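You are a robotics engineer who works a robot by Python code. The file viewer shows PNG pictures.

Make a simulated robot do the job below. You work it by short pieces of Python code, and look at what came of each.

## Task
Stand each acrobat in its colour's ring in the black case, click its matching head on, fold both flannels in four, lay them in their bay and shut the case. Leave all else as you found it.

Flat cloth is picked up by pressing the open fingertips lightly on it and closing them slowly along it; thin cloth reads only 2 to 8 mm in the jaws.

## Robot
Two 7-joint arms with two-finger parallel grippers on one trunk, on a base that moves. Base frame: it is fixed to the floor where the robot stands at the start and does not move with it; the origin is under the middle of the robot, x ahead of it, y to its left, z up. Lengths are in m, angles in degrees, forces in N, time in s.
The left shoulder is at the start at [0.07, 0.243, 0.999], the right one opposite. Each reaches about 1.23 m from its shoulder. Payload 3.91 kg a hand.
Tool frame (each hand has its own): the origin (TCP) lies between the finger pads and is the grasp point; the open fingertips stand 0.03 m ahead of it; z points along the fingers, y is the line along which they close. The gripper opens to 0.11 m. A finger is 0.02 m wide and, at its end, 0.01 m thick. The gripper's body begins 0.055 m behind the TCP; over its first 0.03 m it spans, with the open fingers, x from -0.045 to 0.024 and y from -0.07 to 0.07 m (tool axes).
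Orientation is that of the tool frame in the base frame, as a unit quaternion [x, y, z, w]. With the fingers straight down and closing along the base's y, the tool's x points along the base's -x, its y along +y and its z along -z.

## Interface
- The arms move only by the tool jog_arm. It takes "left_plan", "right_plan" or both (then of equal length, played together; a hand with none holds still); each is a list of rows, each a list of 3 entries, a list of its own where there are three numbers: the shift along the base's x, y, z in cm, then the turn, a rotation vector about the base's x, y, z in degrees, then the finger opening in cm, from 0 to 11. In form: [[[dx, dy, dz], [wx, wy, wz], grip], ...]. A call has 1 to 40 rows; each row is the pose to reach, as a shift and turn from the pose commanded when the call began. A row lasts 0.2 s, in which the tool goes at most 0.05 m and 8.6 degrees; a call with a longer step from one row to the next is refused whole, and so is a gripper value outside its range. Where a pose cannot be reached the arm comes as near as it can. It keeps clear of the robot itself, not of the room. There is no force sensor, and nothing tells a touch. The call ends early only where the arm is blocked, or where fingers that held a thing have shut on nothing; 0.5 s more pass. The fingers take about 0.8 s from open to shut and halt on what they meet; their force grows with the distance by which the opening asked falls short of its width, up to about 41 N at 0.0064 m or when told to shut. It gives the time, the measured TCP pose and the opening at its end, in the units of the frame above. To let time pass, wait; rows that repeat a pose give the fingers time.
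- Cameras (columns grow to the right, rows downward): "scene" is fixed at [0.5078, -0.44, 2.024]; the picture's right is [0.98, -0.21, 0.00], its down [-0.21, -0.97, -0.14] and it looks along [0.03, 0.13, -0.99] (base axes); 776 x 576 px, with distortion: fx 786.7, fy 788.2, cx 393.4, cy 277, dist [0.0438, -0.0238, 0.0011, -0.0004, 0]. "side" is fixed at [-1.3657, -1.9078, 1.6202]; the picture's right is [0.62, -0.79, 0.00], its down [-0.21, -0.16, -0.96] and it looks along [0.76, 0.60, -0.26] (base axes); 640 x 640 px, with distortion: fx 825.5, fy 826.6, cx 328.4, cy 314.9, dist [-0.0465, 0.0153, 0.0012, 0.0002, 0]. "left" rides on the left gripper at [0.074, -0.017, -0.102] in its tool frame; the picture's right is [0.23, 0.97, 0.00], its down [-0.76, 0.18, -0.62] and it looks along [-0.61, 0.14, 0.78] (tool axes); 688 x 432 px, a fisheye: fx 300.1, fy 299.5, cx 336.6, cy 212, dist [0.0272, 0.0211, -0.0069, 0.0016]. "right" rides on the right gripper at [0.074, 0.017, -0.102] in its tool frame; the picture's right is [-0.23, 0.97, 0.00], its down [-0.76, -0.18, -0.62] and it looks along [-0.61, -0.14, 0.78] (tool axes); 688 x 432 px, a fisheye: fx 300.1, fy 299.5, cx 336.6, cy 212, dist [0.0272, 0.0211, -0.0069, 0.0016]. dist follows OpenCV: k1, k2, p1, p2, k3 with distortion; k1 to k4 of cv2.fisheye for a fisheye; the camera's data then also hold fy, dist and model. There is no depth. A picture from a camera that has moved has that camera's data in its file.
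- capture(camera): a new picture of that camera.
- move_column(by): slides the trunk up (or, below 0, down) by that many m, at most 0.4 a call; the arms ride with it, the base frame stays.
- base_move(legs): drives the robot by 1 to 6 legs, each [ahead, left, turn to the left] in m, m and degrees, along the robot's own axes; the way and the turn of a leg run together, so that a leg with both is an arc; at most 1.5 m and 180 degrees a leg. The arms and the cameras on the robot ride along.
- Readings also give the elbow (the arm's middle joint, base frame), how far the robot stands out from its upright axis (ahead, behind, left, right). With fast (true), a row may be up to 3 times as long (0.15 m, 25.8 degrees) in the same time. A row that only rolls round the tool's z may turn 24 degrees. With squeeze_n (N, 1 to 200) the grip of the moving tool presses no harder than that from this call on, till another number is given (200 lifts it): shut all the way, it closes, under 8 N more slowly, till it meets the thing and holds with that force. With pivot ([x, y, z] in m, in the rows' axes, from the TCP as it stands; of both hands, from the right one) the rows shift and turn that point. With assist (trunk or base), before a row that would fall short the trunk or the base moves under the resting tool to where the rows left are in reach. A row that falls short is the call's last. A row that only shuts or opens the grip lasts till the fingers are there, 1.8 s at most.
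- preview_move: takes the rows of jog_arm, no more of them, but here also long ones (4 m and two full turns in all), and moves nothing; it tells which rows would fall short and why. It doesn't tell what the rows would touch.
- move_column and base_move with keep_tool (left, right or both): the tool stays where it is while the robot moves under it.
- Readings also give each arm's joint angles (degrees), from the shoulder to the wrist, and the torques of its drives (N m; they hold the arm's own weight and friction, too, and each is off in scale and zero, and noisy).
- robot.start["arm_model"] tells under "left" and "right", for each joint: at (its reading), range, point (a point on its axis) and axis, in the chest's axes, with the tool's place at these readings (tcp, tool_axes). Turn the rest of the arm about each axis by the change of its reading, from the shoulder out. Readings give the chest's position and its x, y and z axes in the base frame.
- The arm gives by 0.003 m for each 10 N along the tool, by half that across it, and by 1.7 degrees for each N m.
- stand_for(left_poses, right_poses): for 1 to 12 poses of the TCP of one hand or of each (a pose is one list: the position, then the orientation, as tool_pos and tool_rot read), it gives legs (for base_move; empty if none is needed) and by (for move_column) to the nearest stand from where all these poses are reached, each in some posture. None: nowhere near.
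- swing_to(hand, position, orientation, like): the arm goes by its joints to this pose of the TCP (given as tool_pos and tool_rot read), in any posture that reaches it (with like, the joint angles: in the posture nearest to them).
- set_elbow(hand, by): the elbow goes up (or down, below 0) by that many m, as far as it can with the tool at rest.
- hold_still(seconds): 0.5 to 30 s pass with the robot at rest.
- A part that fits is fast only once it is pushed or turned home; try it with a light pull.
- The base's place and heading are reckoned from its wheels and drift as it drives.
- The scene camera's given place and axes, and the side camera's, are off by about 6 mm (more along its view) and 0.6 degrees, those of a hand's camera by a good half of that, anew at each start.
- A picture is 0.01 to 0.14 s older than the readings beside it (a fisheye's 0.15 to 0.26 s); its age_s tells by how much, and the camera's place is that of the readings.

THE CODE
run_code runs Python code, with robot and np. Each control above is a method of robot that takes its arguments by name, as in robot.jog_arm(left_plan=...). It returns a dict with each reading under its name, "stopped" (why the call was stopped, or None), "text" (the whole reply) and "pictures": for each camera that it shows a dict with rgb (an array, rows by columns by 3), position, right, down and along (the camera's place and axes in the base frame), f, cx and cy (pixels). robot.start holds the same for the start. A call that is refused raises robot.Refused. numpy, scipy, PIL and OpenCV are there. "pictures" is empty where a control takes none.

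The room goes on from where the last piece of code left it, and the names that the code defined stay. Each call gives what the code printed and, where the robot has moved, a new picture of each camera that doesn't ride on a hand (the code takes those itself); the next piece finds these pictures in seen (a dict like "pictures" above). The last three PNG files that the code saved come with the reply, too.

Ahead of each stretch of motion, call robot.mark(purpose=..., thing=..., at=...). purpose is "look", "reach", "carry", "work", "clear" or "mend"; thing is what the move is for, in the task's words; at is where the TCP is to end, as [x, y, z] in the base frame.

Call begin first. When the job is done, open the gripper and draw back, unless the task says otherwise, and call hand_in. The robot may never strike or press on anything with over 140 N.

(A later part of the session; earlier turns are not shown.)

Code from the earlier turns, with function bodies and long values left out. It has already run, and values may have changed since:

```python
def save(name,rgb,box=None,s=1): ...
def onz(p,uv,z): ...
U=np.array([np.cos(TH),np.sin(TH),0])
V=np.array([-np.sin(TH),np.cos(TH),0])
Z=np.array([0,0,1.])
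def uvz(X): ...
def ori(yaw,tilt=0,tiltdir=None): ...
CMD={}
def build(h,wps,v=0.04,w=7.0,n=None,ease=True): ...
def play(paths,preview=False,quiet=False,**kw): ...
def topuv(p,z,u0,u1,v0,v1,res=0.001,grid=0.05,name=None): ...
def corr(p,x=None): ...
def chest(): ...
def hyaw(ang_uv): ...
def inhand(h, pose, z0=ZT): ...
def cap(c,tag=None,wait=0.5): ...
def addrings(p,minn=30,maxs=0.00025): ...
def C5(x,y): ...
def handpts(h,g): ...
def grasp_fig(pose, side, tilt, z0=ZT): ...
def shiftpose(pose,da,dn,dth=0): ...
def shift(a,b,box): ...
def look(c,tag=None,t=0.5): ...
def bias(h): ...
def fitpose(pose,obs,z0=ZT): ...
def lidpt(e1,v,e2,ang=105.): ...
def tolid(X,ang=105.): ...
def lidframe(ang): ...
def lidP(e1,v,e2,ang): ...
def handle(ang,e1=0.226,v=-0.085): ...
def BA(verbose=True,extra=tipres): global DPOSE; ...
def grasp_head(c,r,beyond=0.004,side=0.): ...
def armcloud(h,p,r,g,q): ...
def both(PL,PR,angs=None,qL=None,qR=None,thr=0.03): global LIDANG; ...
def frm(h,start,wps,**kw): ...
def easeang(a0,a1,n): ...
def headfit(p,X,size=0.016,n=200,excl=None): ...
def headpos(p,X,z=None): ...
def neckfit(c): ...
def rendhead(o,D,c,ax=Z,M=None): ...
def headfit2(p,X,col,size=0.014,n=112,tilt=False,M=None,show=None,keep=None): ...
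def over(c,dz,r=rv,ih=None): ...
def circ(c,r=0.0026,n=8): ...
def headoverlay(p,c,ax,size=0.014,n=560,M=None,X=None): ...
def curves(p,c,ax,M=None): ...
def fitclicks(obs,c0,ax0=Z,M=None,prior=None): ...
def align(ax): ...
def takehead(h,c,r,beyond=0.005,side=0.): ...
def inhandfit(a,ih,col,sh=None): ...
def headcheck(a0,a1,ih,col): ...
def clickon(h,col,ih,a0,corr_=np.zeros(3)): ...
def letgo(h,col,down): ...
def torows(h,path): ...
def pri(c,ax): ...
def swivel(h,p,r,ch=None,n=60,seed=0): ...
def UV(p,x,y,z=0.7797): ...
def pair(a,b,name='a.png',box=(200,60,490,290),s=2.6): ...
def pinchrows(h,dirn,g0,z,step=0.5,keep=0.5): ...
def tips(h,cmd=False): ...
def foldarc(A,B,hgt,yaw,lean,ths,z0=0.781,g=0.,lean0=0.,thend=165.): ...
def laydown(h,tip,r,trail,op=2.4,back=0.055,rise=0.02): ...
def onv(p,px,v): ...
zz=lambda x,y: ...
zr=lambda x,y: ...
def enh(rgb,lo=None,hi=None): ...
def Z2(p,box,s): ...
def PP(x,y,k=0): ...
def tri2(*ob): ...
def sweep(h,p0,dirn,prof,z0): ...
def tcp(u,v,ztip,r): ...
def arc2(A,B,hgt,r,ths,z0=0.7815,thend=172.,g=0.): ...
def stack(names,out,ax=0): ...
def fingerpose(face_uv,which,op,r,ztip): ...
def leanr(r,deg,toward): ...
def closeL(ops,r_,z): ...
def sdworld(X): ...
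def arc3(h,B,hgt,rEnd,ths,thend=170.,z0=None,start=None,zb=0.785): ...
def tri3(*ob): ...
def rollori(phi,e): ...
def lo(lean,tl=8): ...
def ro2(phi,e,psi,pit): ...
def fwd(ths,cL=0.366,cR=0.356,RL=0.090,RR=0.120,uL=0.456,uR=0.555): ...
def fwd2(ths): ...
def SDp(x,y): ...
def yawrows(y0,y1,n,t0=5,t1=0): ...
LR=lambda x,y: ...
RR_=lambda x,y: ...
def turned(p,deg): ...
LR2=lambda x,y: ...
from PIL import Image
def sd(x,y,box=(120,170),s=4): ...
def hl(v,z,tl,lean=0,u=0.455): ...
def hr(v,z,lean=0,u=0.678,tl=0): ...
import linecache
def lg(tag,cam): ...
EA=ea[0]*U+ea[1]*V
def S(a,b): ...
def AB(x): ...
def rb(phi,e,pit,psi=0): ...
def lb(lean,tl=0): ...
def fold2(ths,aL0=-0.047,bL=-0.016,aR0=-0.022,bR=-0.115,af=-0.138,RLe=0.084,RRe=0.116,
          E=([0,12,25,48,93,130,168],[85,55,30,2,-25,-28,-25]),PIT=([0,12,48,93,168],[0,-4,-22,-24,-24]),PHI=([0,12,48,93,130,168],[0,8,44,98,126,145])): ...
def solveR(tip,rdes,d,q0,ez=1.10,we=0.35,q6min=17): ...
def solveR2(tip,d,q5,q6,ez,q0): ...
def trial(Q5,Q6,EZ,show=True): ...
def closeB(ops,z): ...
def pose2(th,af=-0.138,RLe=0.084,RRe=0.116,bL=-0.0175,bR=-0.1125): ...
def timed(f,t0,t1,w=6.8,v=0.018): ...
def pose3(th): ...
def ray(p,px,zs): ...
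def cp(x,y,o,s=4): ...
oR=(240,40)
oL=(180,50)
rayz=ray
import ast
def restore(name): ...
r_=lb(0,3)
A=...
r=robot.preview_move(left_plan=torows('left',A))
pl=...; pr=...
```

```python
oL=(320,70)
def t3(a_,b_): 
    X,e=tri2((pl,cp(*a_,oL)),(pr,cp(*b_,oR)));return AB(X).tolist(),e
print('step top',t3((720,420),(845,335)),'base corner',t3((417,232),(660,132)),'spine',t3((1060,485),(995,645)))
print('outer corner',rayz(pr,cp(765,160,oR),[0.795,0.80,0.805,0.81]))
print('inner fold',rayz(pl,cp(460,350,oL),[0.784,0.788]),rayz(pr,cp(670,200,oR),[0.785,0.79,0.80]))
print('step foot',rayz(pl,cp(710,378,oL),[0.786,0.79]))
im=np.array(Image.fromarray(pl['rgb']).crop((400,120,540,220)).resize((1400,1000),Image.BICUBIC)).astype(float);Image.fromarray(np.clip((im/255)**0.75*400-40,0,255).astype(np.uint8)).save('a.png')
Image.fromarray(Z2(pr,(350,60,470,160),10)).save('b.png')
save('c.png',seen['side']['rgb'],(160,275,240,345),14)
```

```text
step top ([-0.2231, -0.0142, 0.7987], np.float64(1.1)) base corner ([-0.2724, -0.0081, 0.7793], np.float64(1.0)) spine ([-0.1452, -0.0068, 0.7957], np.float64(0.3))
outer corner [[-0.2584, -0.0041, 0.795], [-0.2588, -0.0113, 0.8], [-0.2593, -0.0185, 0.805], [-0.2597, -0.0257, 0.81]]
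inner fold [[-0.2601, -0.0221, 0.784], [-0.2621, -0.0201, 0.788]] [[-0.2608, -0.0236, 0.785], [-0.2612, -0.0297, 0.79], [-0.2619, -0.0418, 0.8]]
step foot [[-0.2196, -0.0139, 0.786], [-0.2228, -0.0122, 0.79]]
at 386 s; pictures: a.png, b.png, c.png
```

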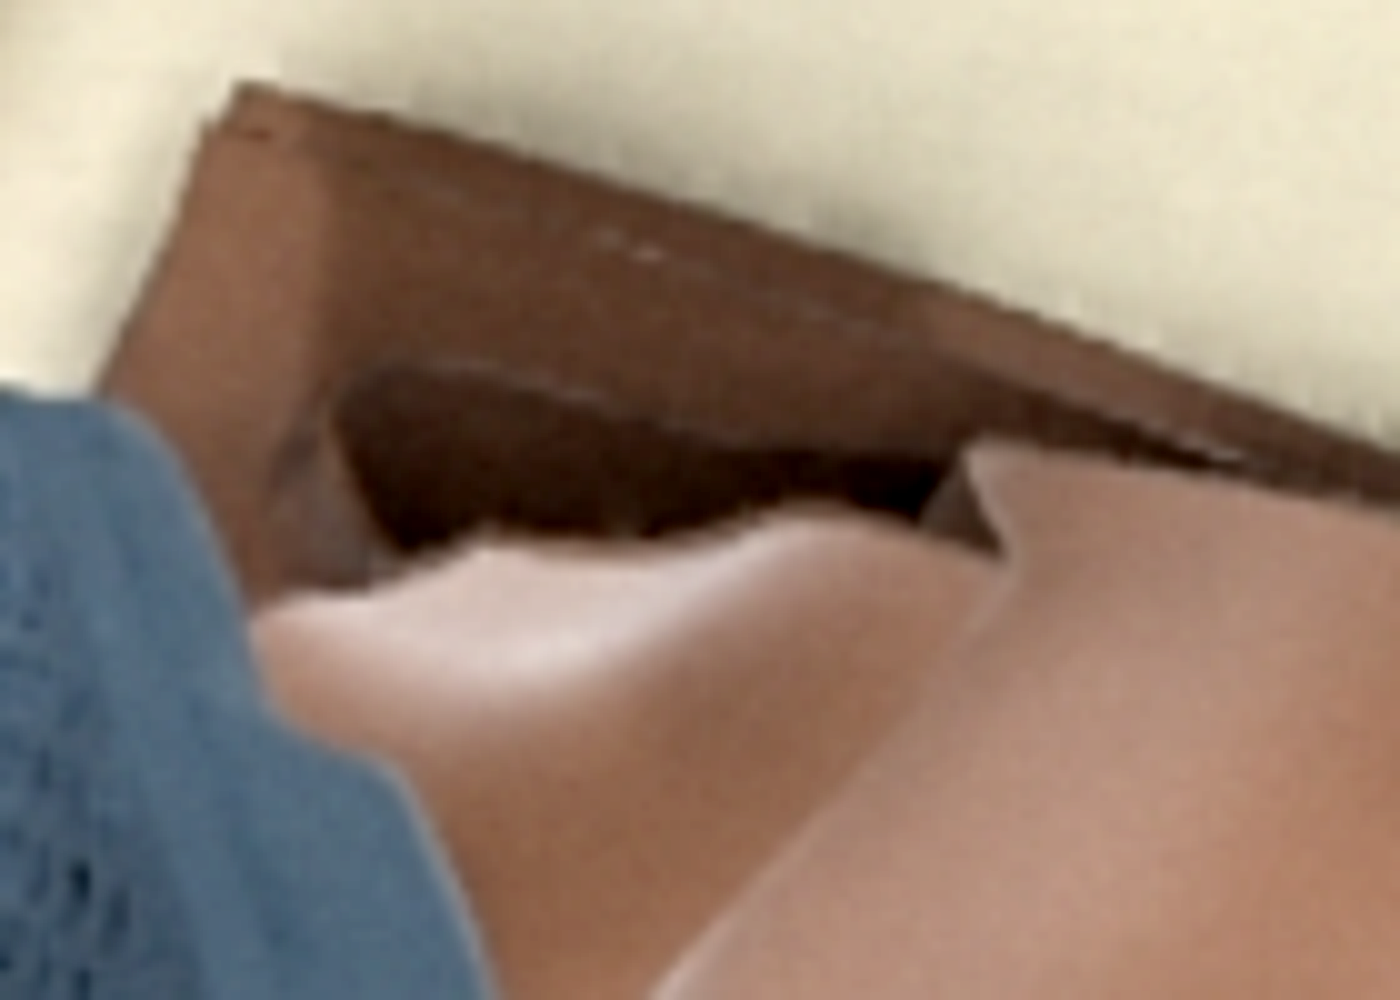

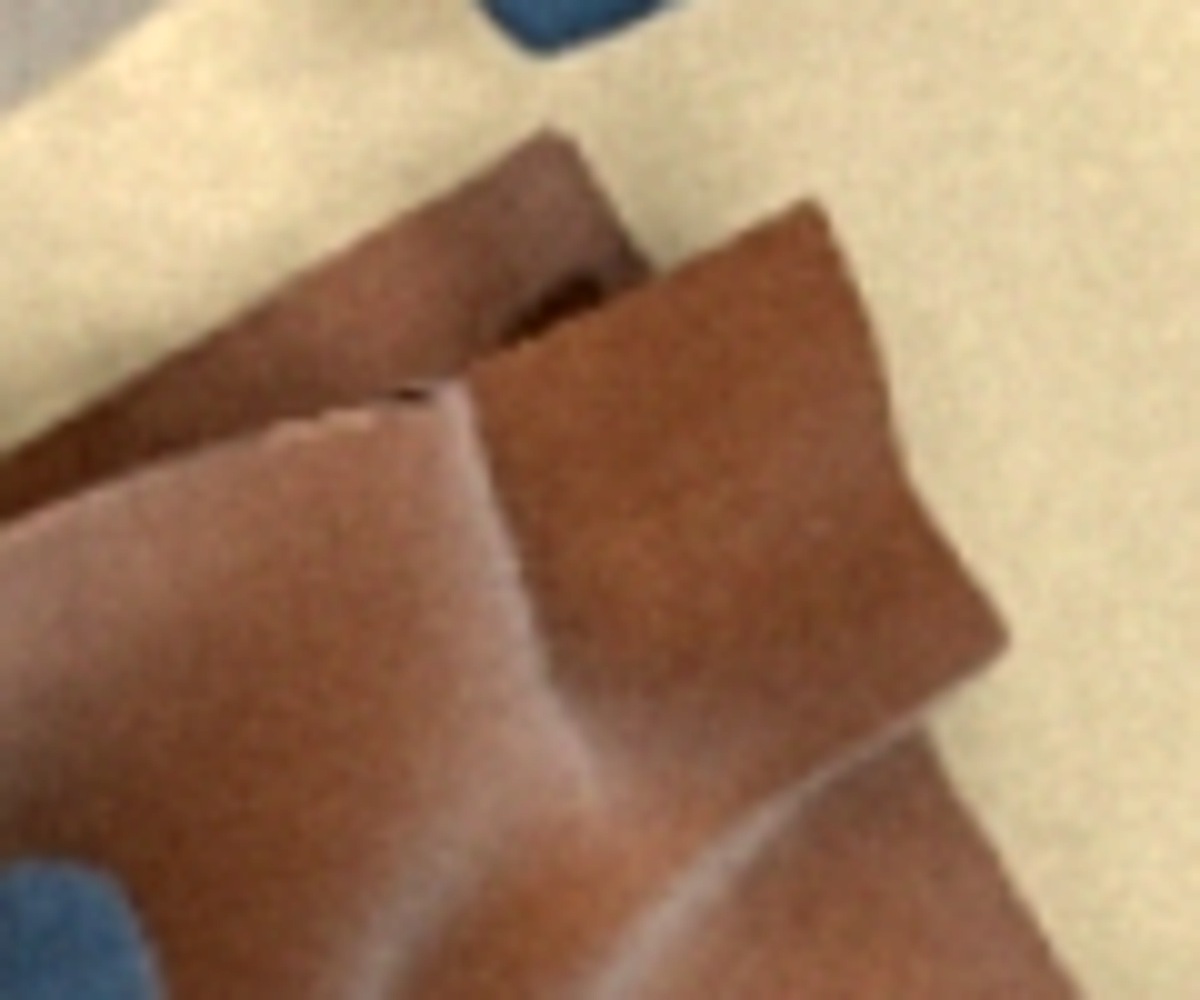

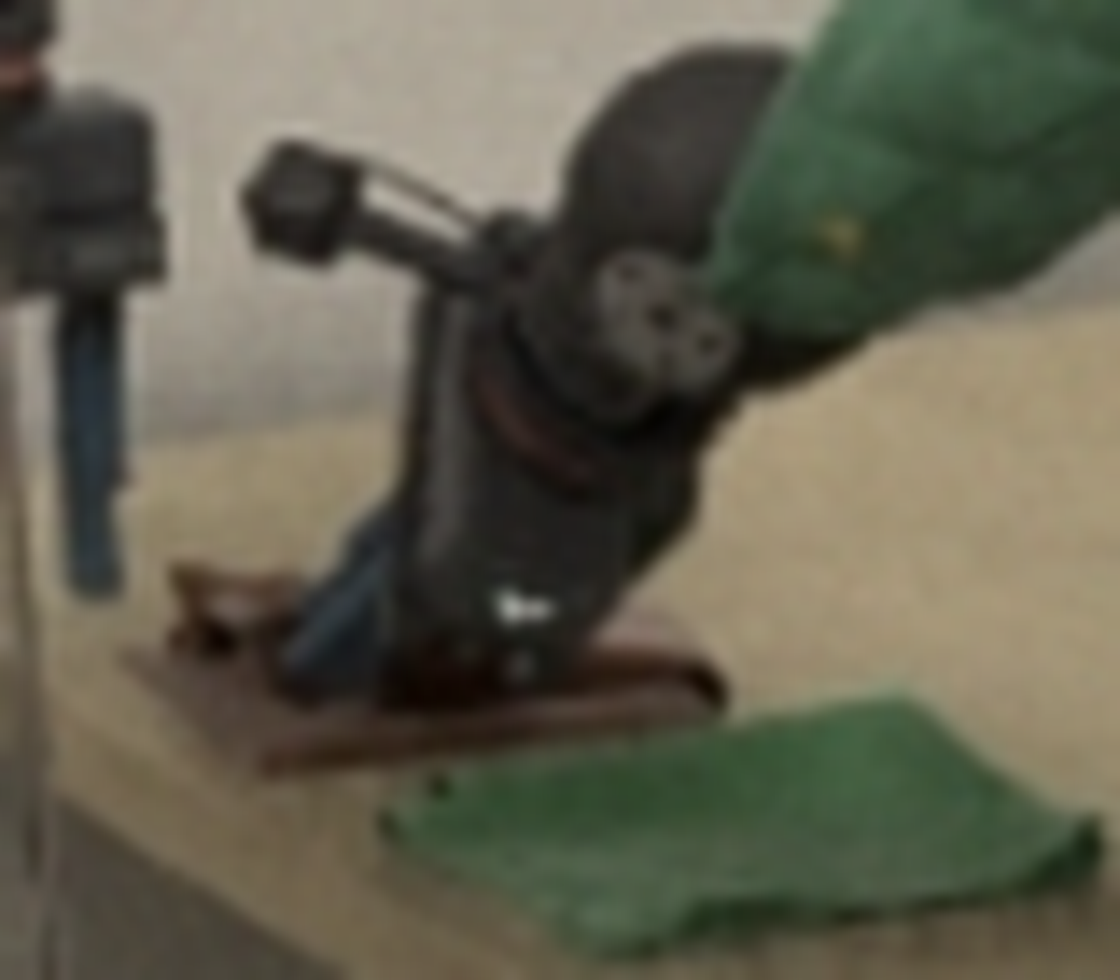

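```python
r_=lb(0,3)
def fp(a_,z,op=7.6,b_=-0.029): return (fingerpose(S(a_,b_),EA,op,r_,z),r_,op)
A=[fp(-0.284,0.812,6.4),fp(-0.270,0.820,6.9),fp(-0.248,0.822,7.3),fp(-0.224,0.820),fp(-0.206,0.812),fp(-0.201,0.801),fp(-0.204,0.793),fp(-0.212,0.7895),fp(-0.222,0.7885),fp(-0.233,0.7885),fp(-0.244,0.7885),fp(-0.255,0.788),fp(-0.265,0.7875),fp(-0.274,0.7875),fp(-0.281,0.790),fp(-0.285,0.800)]
both(A,[tuple(CMD['right'])],thr=0.02)
r=robot.preview_move(left_plan=torows('left',A));print(r['text'])
if 'every row' in r['text']:
    robot.mark(purpose='mend',thing='brown flannel',at=[float(x) for x in A[-1][0]])
    play({'left':A})
    pl=look('left','b14l');pr=cap('right','b14r',wait=0)
    save('b.png',pl['rgb'],(320,70,640,290),4);save('c.png',pr['rgb'],(240,40,560,270),4);save('a.png',cap('side',wait=0)['rgb'],(160,275,240,345),12)
```

```text
16 rows ik err 0.0002 [ -2.  40. -14. 114.  41. -98. -90.] [  69.   14. -117.   97. -143.   13.  -25.] elbows [-0.1079  0.5835  0.9771] [ 0.6432 -0.1305  1.1978] {'l:fing/table': (0.009, 13), 'r:fing/table': (0.017, 0), 'arms': (0.072, 12)}
every row is in reach
left pos [0.5472, 0.3837, 0.8306] uvz [0.3887 0.5437 0.8306] err mm [-0.3 -0.1  0.6] deg [ 0.1 -0.1  0.1] grip 0.0762
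   q [-3.0, 40.0, -13.0, 114.9, 41.0, -97.9, -89.6] elbow uvz [-0.1148  0.5787  0.982 ] tau [12.64, 21.67, 12.46, 13.78, -0.04, -0.14, 0.15]
at 390 s; pictures: scene, side, b.png, c.png, a.png
```

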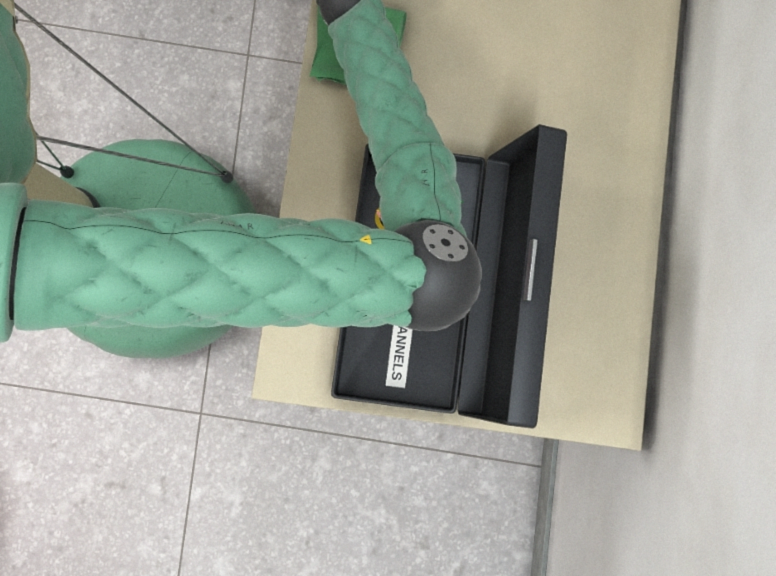

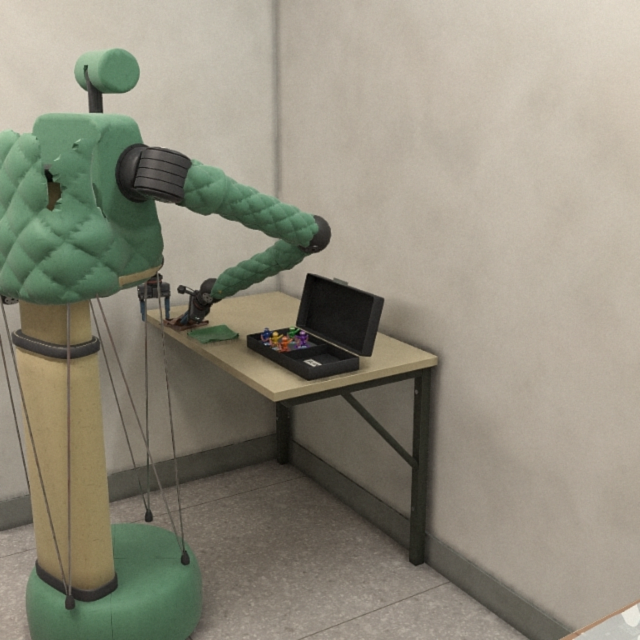

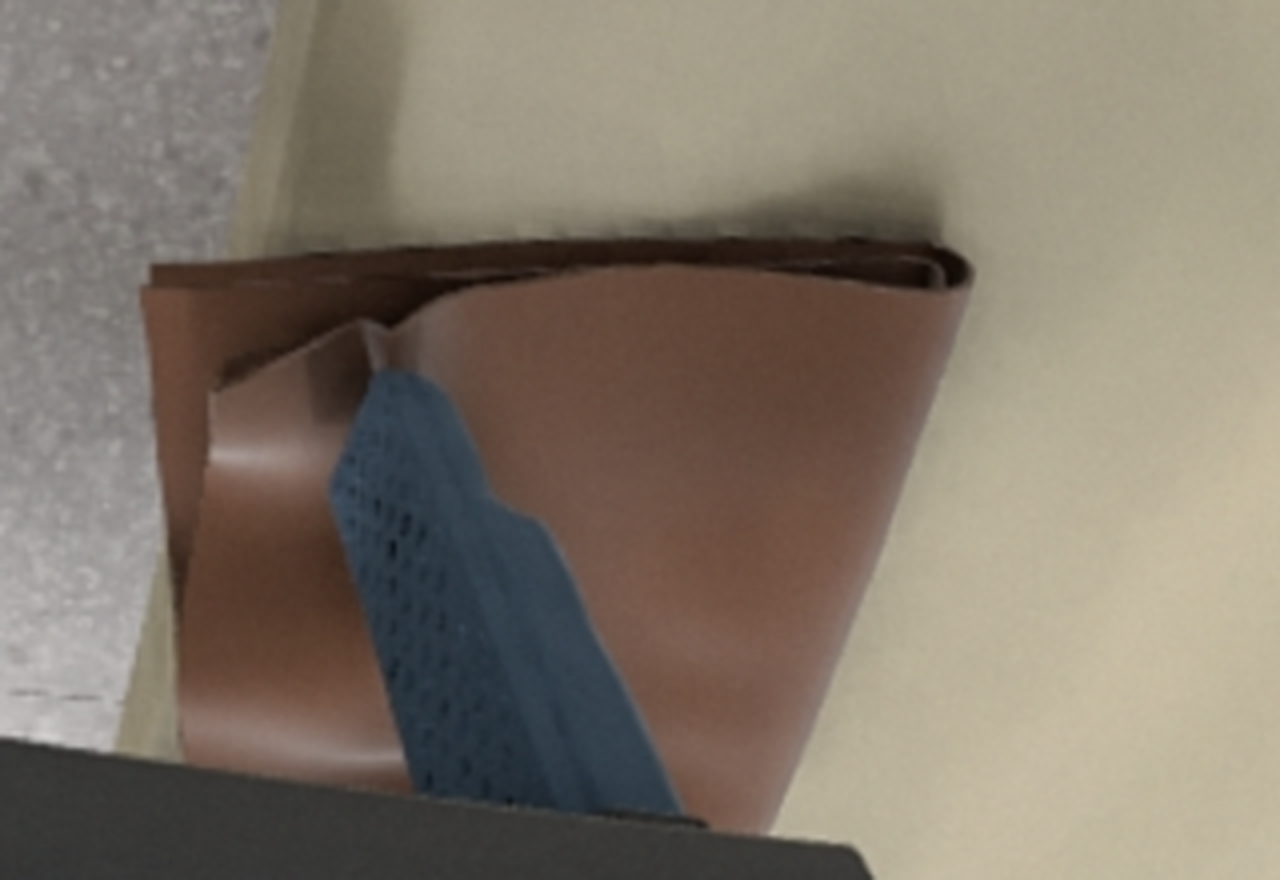

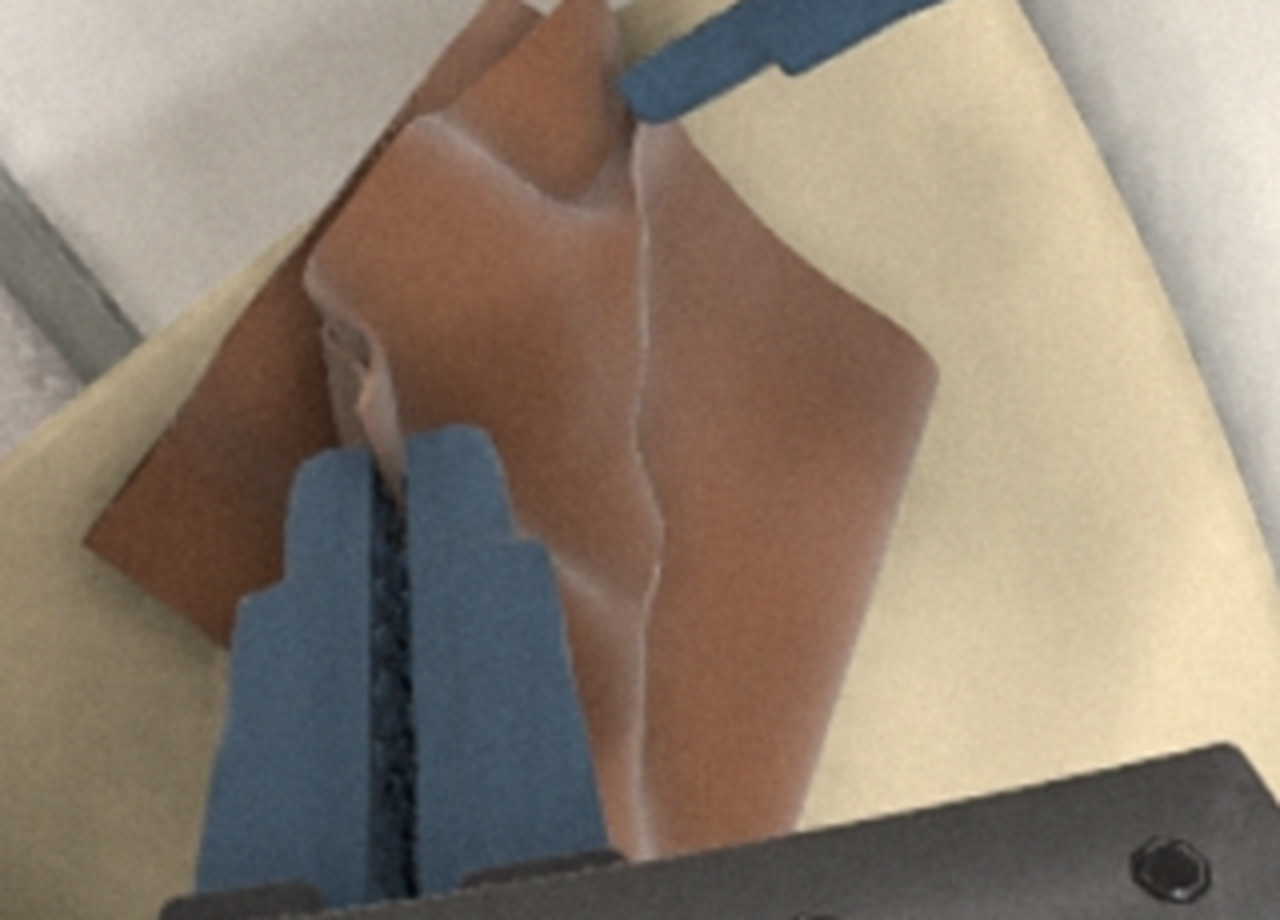

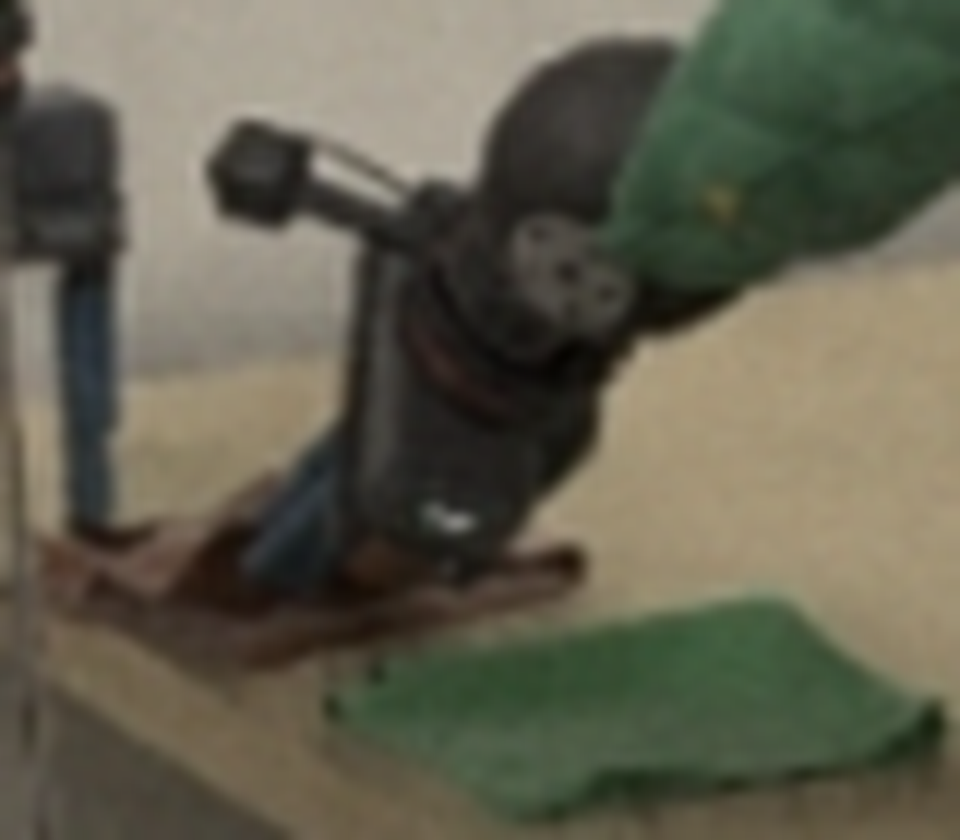

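```python
def t3(a_,b_): 
    X,e=tri2((pl,cp(*a_,oL)),(pr,cp(*b_,oR)));return X.tolist(),e
print('spine',t3((973,272),(938,370)))
print('base corner',uvz(onz(corr(pl),cp(150,264,oL),0.779)),'near crease',uvz(onz(corr(pr),cp(82,542,oR),0.782)))
print('ridge',t3((395,330),(640,120)))
im=np.array(Image.fromarray(pl['rgb']).crop((340,110,480,210)).resize((1400,1000),Image.BICUBIC)).astype(float);Image.fromarray(np.clip((im/255)**0.75*400-40,0,255).astype(np.uint8)).save('a.png')
Image.fromarray(Z2(pr,(280,0,460,170),7)).save('b.png')
topuv(corr(pl),0.786,0.37,0.60,0.38,0.60,res=0.0003,grid=0.02,name='c.png');topuv(corr(pr),0.786,0.37,0.60,0.38,0.60,res=0.0003,grid=0.02,name='d.png');stack(['c.png','d.png'],'e.png',1)
```

```text
spine ([0.5162, 0.5768, 0.7942], np.float64(0.5))
base corner [0.3996 0.547  0.779 ] near crease [0.4308 0.4123 0.782 ]
ridge ([0.435, 0.5456, 0.786], np.float64(1.3))
at 390 s; pictures: a.png, b.png, e.png
```

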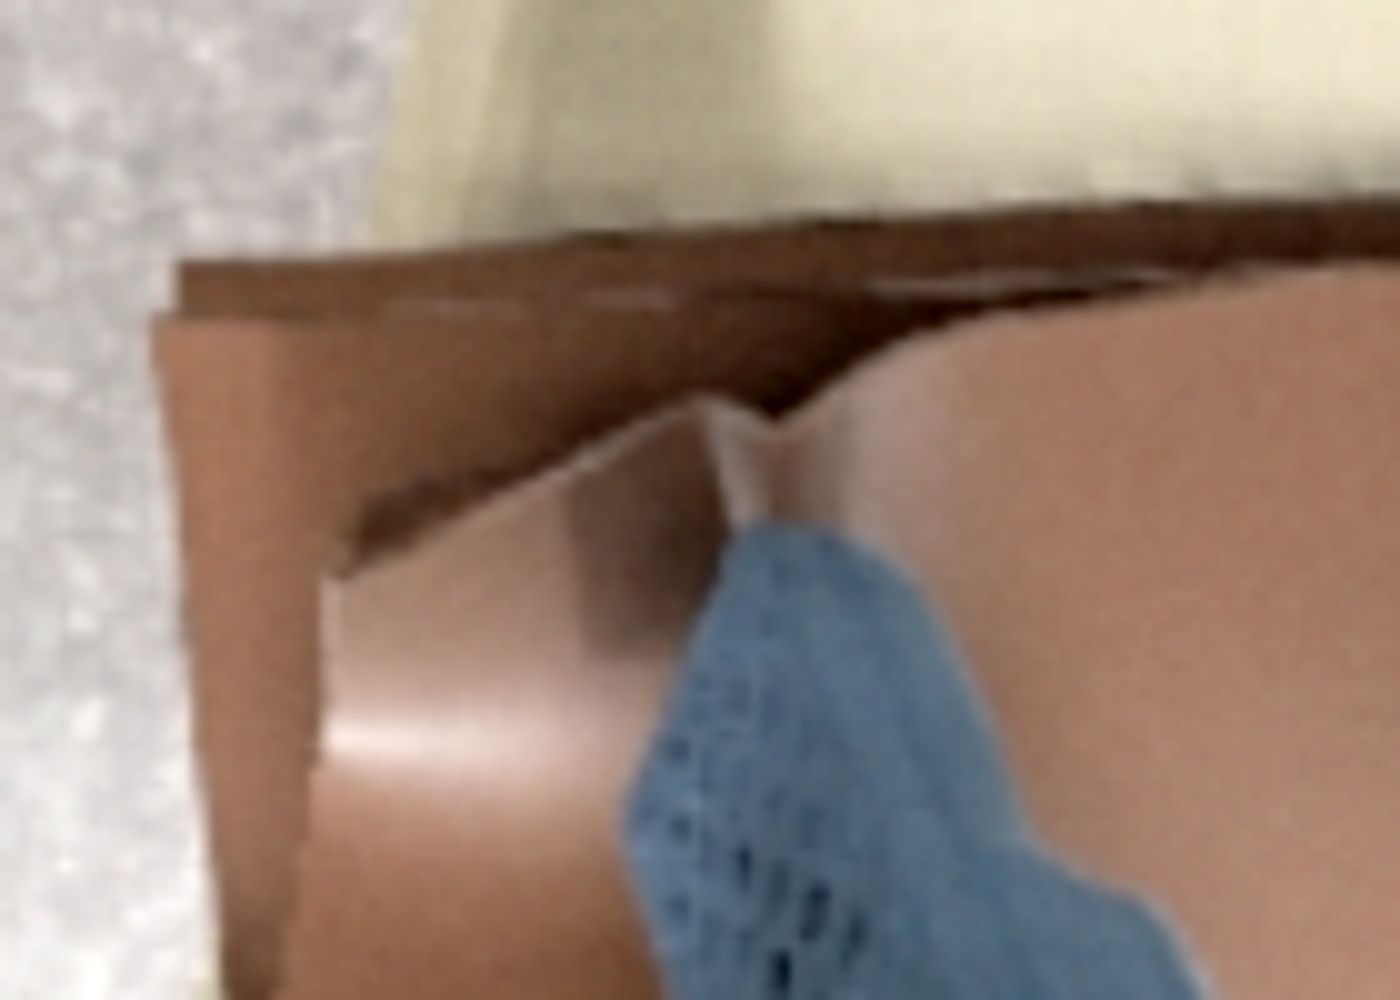

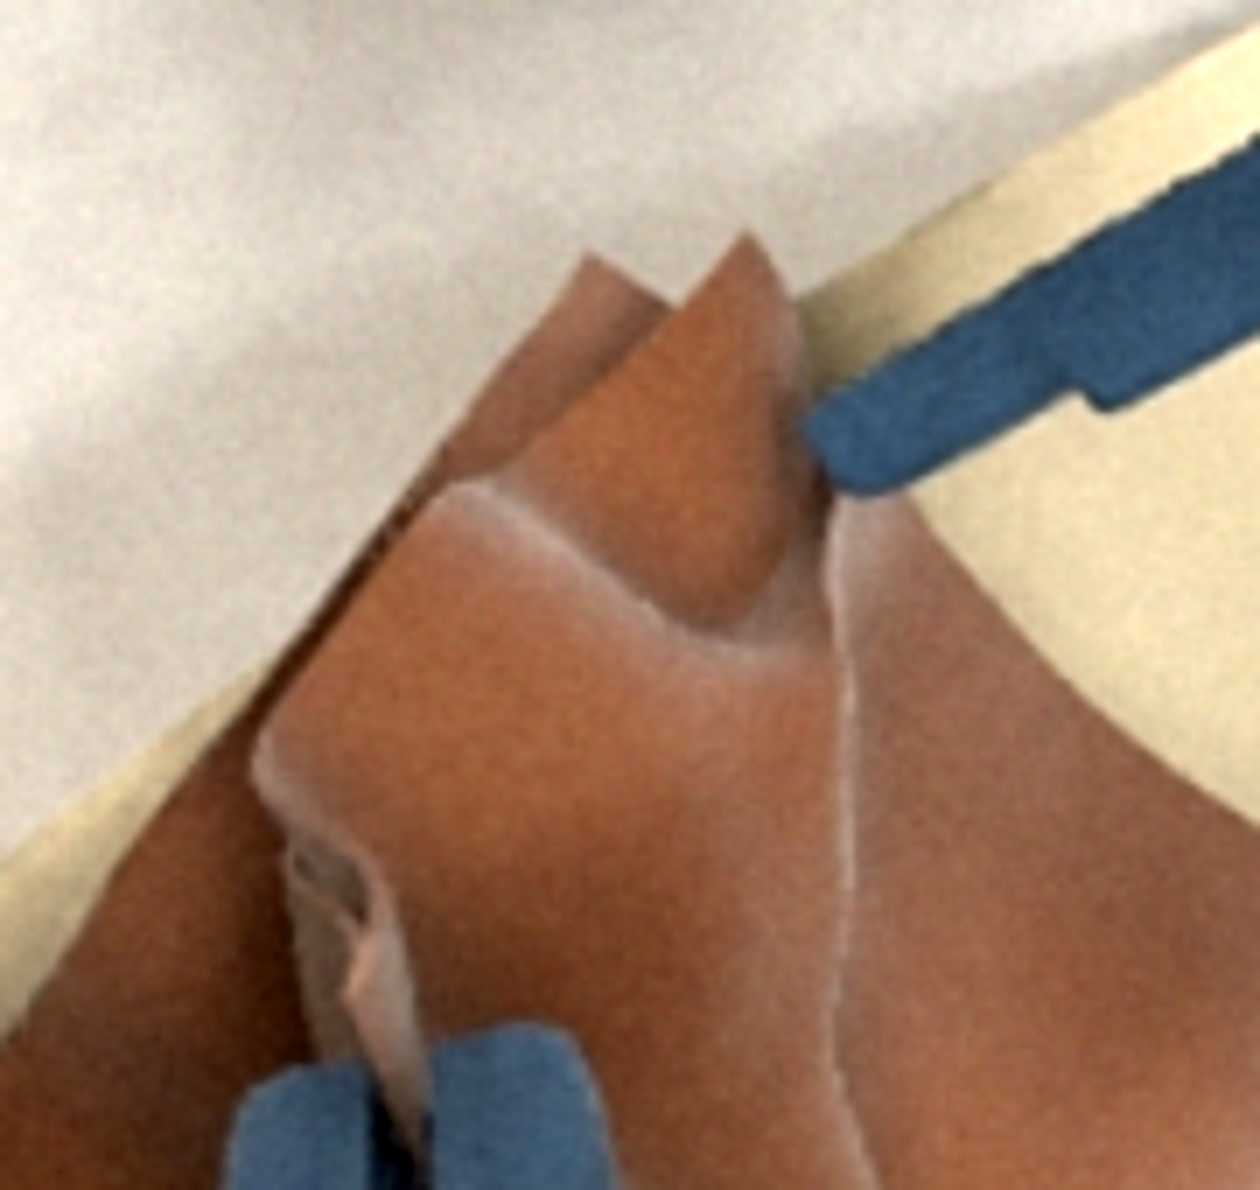

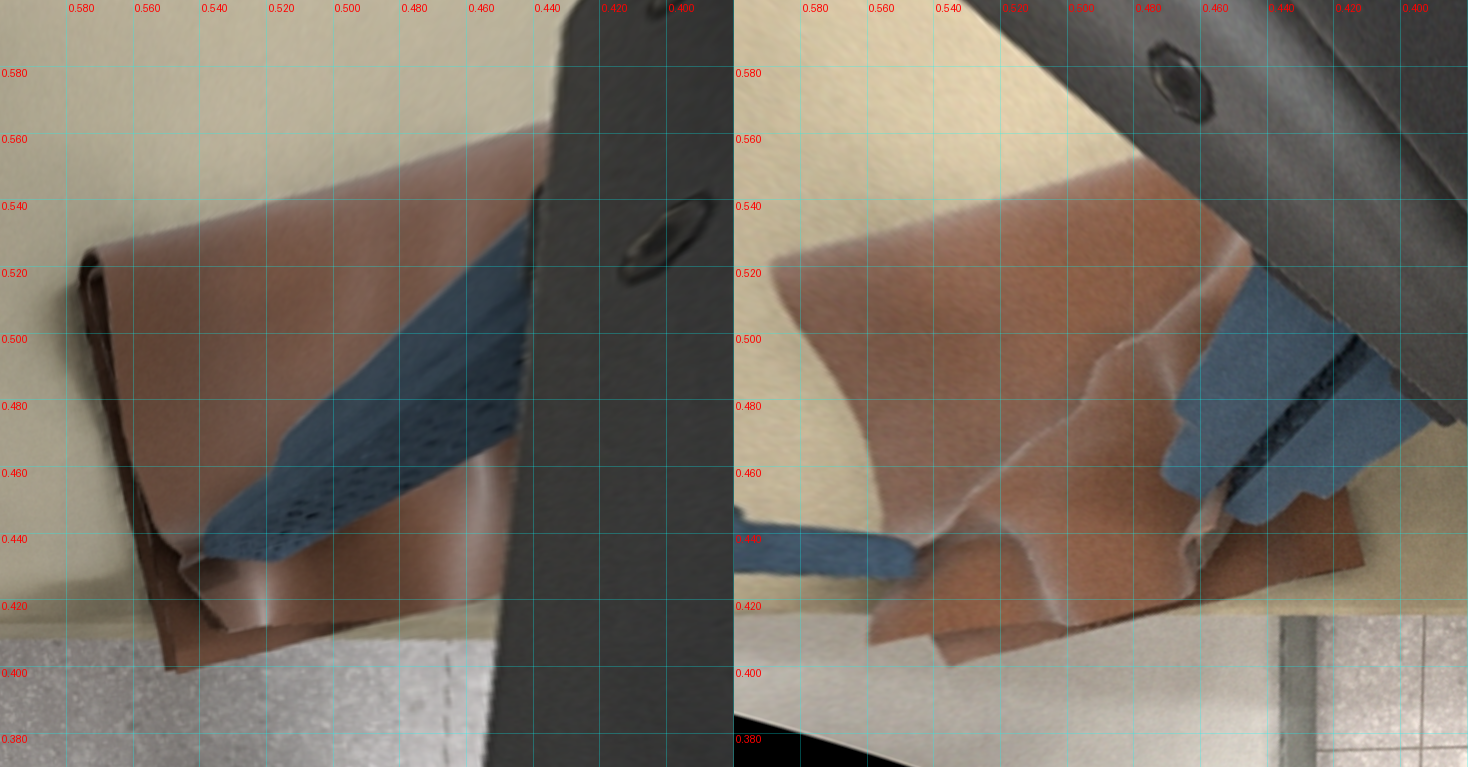

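```python
p0,r0,_=CMD['right'];zt=r0.apply([0,0,1]);yt=r0.apply([0,1,0]);yt=yt if yt[2]>0 else -yt
print(np.round(uvz(zt),2),np.round(uvz(yt),2))
d=-0.007*V-0.003*U
B1=[(p0+0.5*d,r0,0.0),(p0+d,r0,0.0),(p0+d+0.001*yt,r0,0.8),(p0+d+0.003*yt,r0,1.5),(p0+d+0.005*yt,r0,1.9)]
rG=leanr(ori(-19.4-4,0),5,V);preG=tcp(0.507,0.345,0.85,rG)
B2=frm('right',B1[-1],[(B1[-1][0]-0.04*zt,r0,2.2,0.013),(preG,rG,4.4)],v=0.03,w=7)
pl0=CMD['left'][0];rBr=leanr(ori(-109.4+15,0),5,U);preB=tcp(0.535,0.507,0.875,rBr)
A=build('left',[(pl0+0.04*Z+0.003*U,None,7.0,0.02),(preB,rBr,4.4)],n=13)
A=[tuple(CMD['left'])]*3+A
qL,qR=both(A,B1+B2,thr=0.04);print(len(A),len(B1+B2))
n=max(len(A),len(B1+B2));A+= [A[-1]]*(n-len(A));B=B1+B2;B+=[B[-1]]*(n-len(B))
r=robot.preview_move(left_plan=torows('left',A),right_plan=torows('right',B));print(r['text'])
```

```text
[-0.21  0.74 -0.64] [0.41 0.67 0.63]
18 rows ik err 0.0002 [  18.   28.  -21.  105.   35. -115.  -67.] [ 103.  -13. -146.   97.  -73.   36.  -64.] elbows [0.0761 0.5489 0.9516] [0.5865 0.1078 1.4917] {'l:fing/table': (0.021, 0), 'r:fing/table': (0.015, 4), 'r:body/table': (0.027, 1), 'arms': (0.033, 17)}
16 18
every row is in reach
at 390 s; pictures: scene, side
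```

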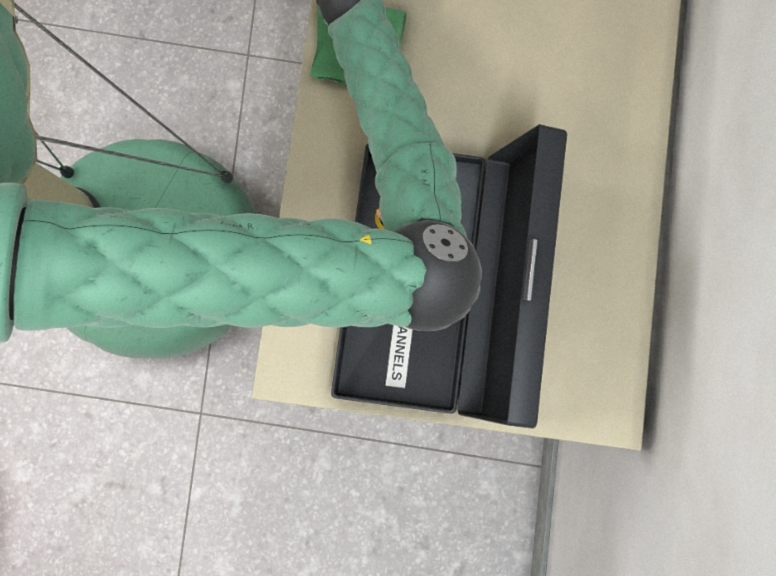

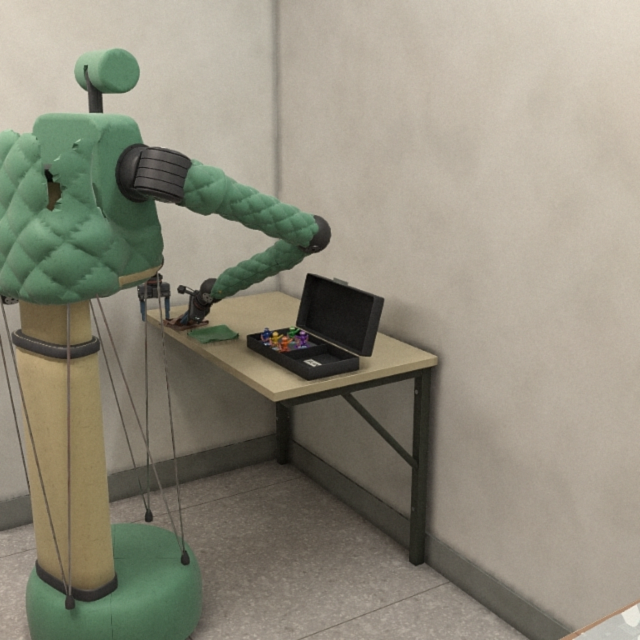

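```python
robot.mark(purpose='clear',thing='brown flannel',at=[float(x) for x in preG])
play({'left':A,'right':B})
pl=look('left','b15l');pr=cap('right','b15r',wait=0)
save('b.png',pl['rgb'],None,2);save('c.png',pr['rgb'],None,2);save('a.png',cap('side',wait=0)['rgb'],(155,275,255,355),10)
```

```text
left pos [0.676, 0.2997, 0.9049] uvz [0.5381 0.5072 0.9049] err mm [0.5 0.1 0. ] deg [-0.1  0.2  0. ] grip 0.0454
   q [26.0, 41.5, -37.7, 106.2, 50.0, -104.4, -54.6] elbow uvz [0.0714 0.6432 1.041 ] tau [28.17, 15.92, 15.28, 12.0, -0.13, -0.23, 0.18]
right pos [0.5933, 0.1592, 0.8813] uvz [0.5067 0.3472 0.8813] err mm [-0.4 -0.3  1.4] deg [-0.1  0.1 -0.3] grip 0.0427
   q [92.2, -0.5, -130.3, 97.8, -91.4, 54.1, -58.9] elbow uvz [0.6461 0.0049 1.402 ] tau [33.92, -0.96, 12.97, -0.98, -0.12, -0.13, 0.12]
at 395 s; pictures: scene, side, b.png, c.png, a.png
```

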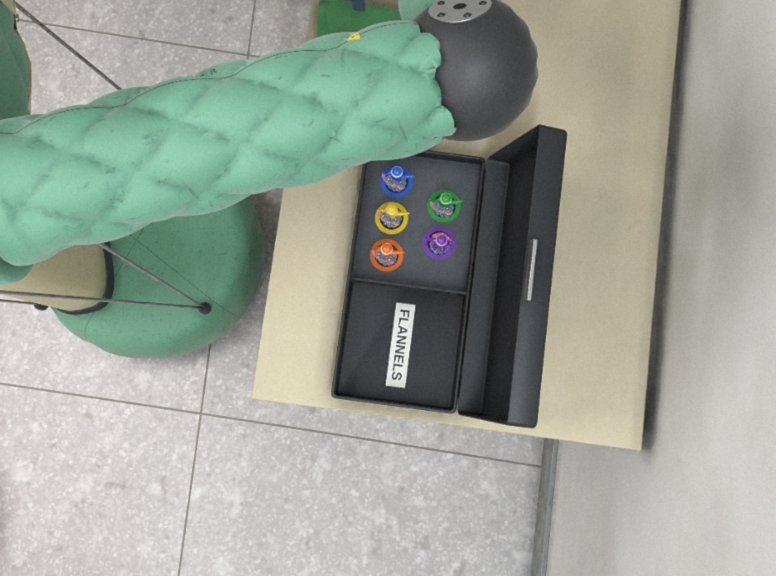

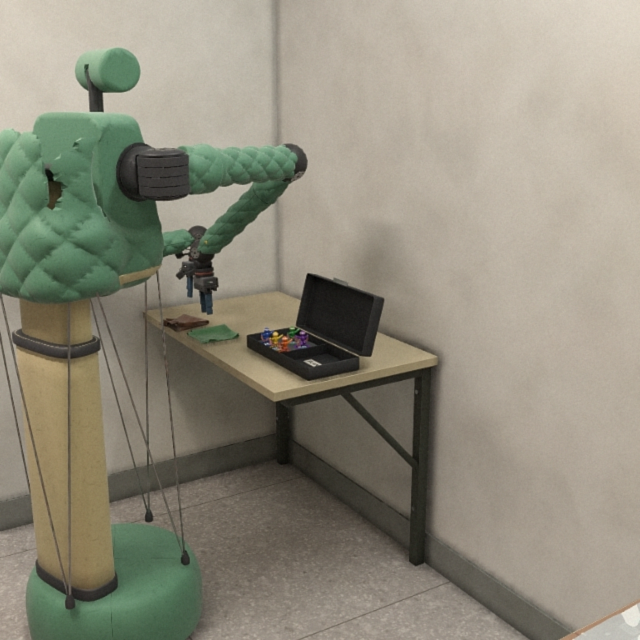

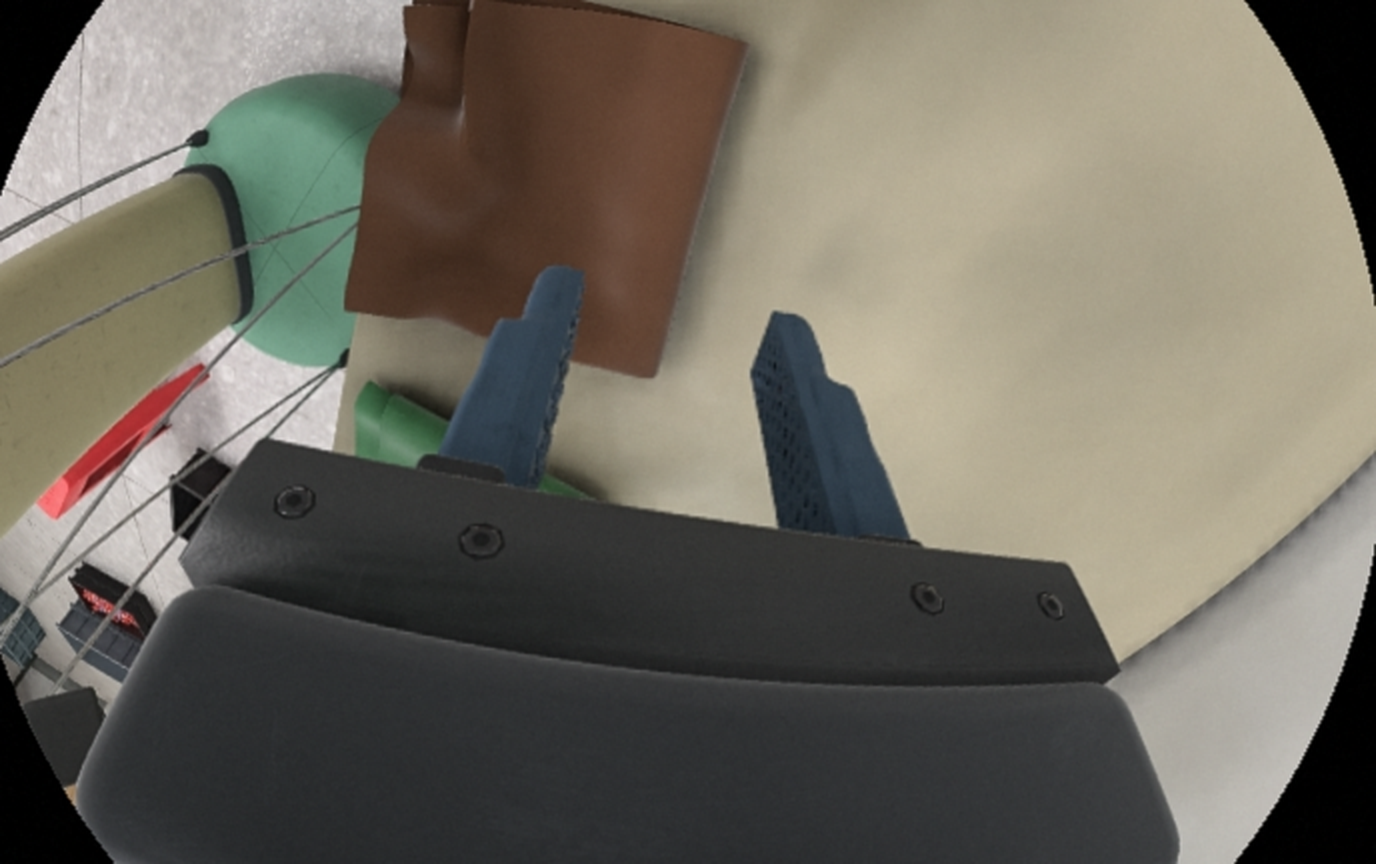

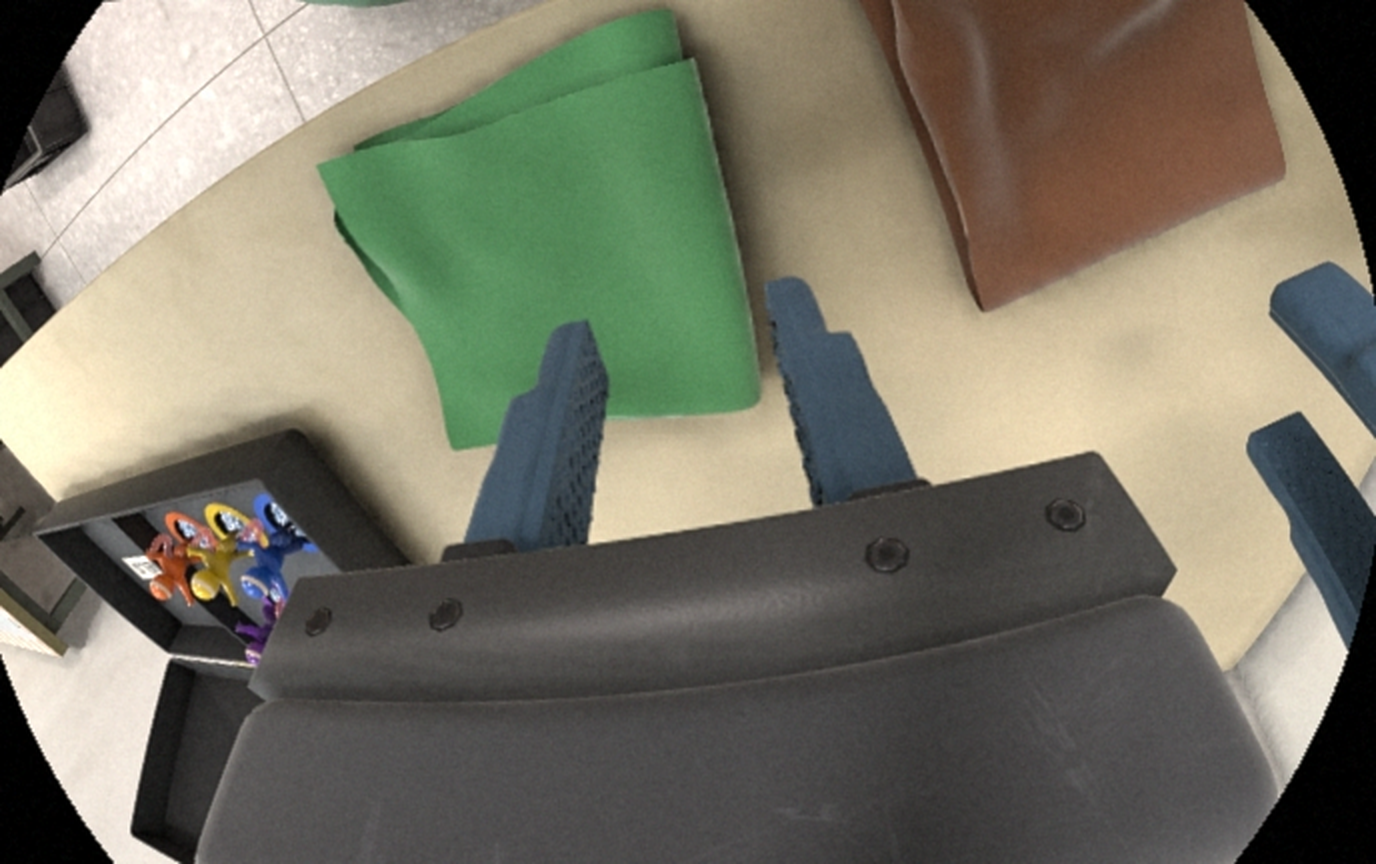

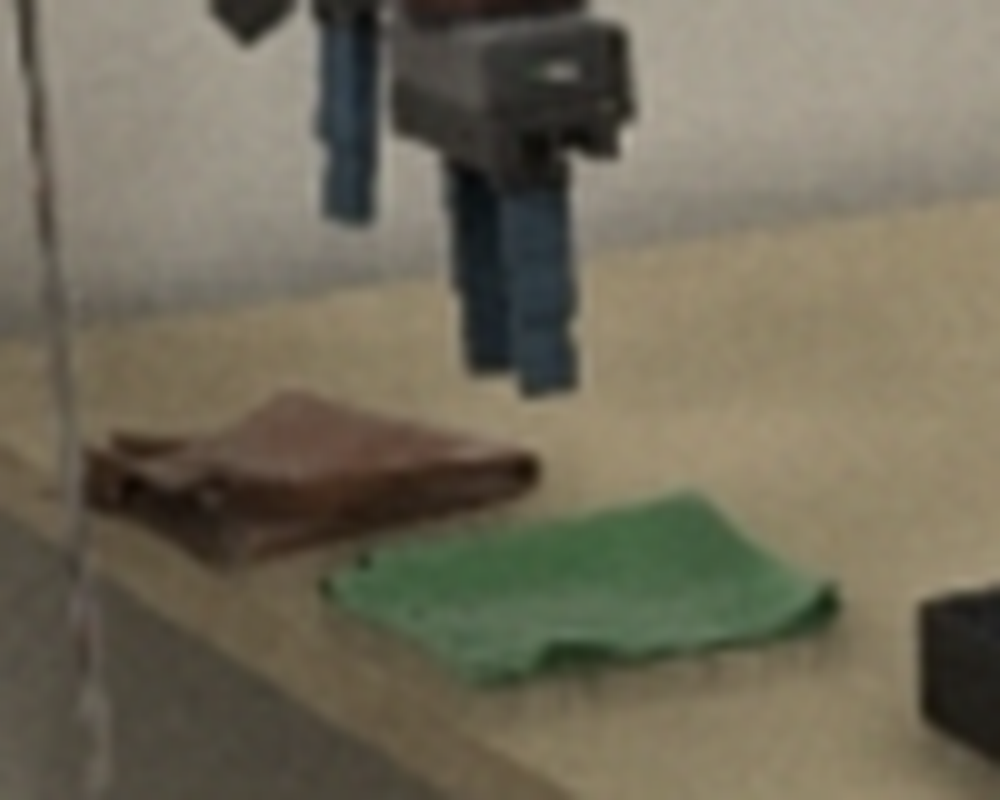

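```python
print('brown spine',tri3((pl,748,45),(pr,1284,175)),tri3((pl,655,377),(pr,985,308)))
print('brown front',UV(pl,345,310,0.785),UV(pl,405,6,0.795))
print('green',UV(pr,672,12,0.786),UV(pr,695,58,0.79),UV(pr,758,400,0.788),UV(pr,453,450,0.787),UV(pr,318,166,0.787),UV(pr,355,148,0.782),UV(pr,335,213,0.782),UV(pr,415,330,0.785))
topuv(corr(pl),0.788,0.37,0.62,0.38,0.60,res=0.0003,grid=0.02,name='c.png');topuv(corr(pr),0.788,0.37,0.62,0.18,0.60,res=0.0003,grid=0.02,name='d.png')
```

```text
brown spine (array([0.5192, 0.5756, 0.7927]), np.float64(1.6)) (array([0.5548, 0.442 , 0.793 ]), np.float64(0.5))
brown front [0.4112 0.3959 0.785 ] [0.405  0.5371 0.795 ]
green [0.4329 0.3597 0.786 ] [0.4483 0.3624 0.79  ] [0.5802 0.3497 0.788 ] [0.5755 0.2036 0.787 ] [0.4333 0.2205 0.787 ] [0.4341 0.236  0.782 ] [0.4532 0.2128 0.782 ] [0.5117 0.2211 0.785 ]
at 395 s; pictures: c.png, d.png
```

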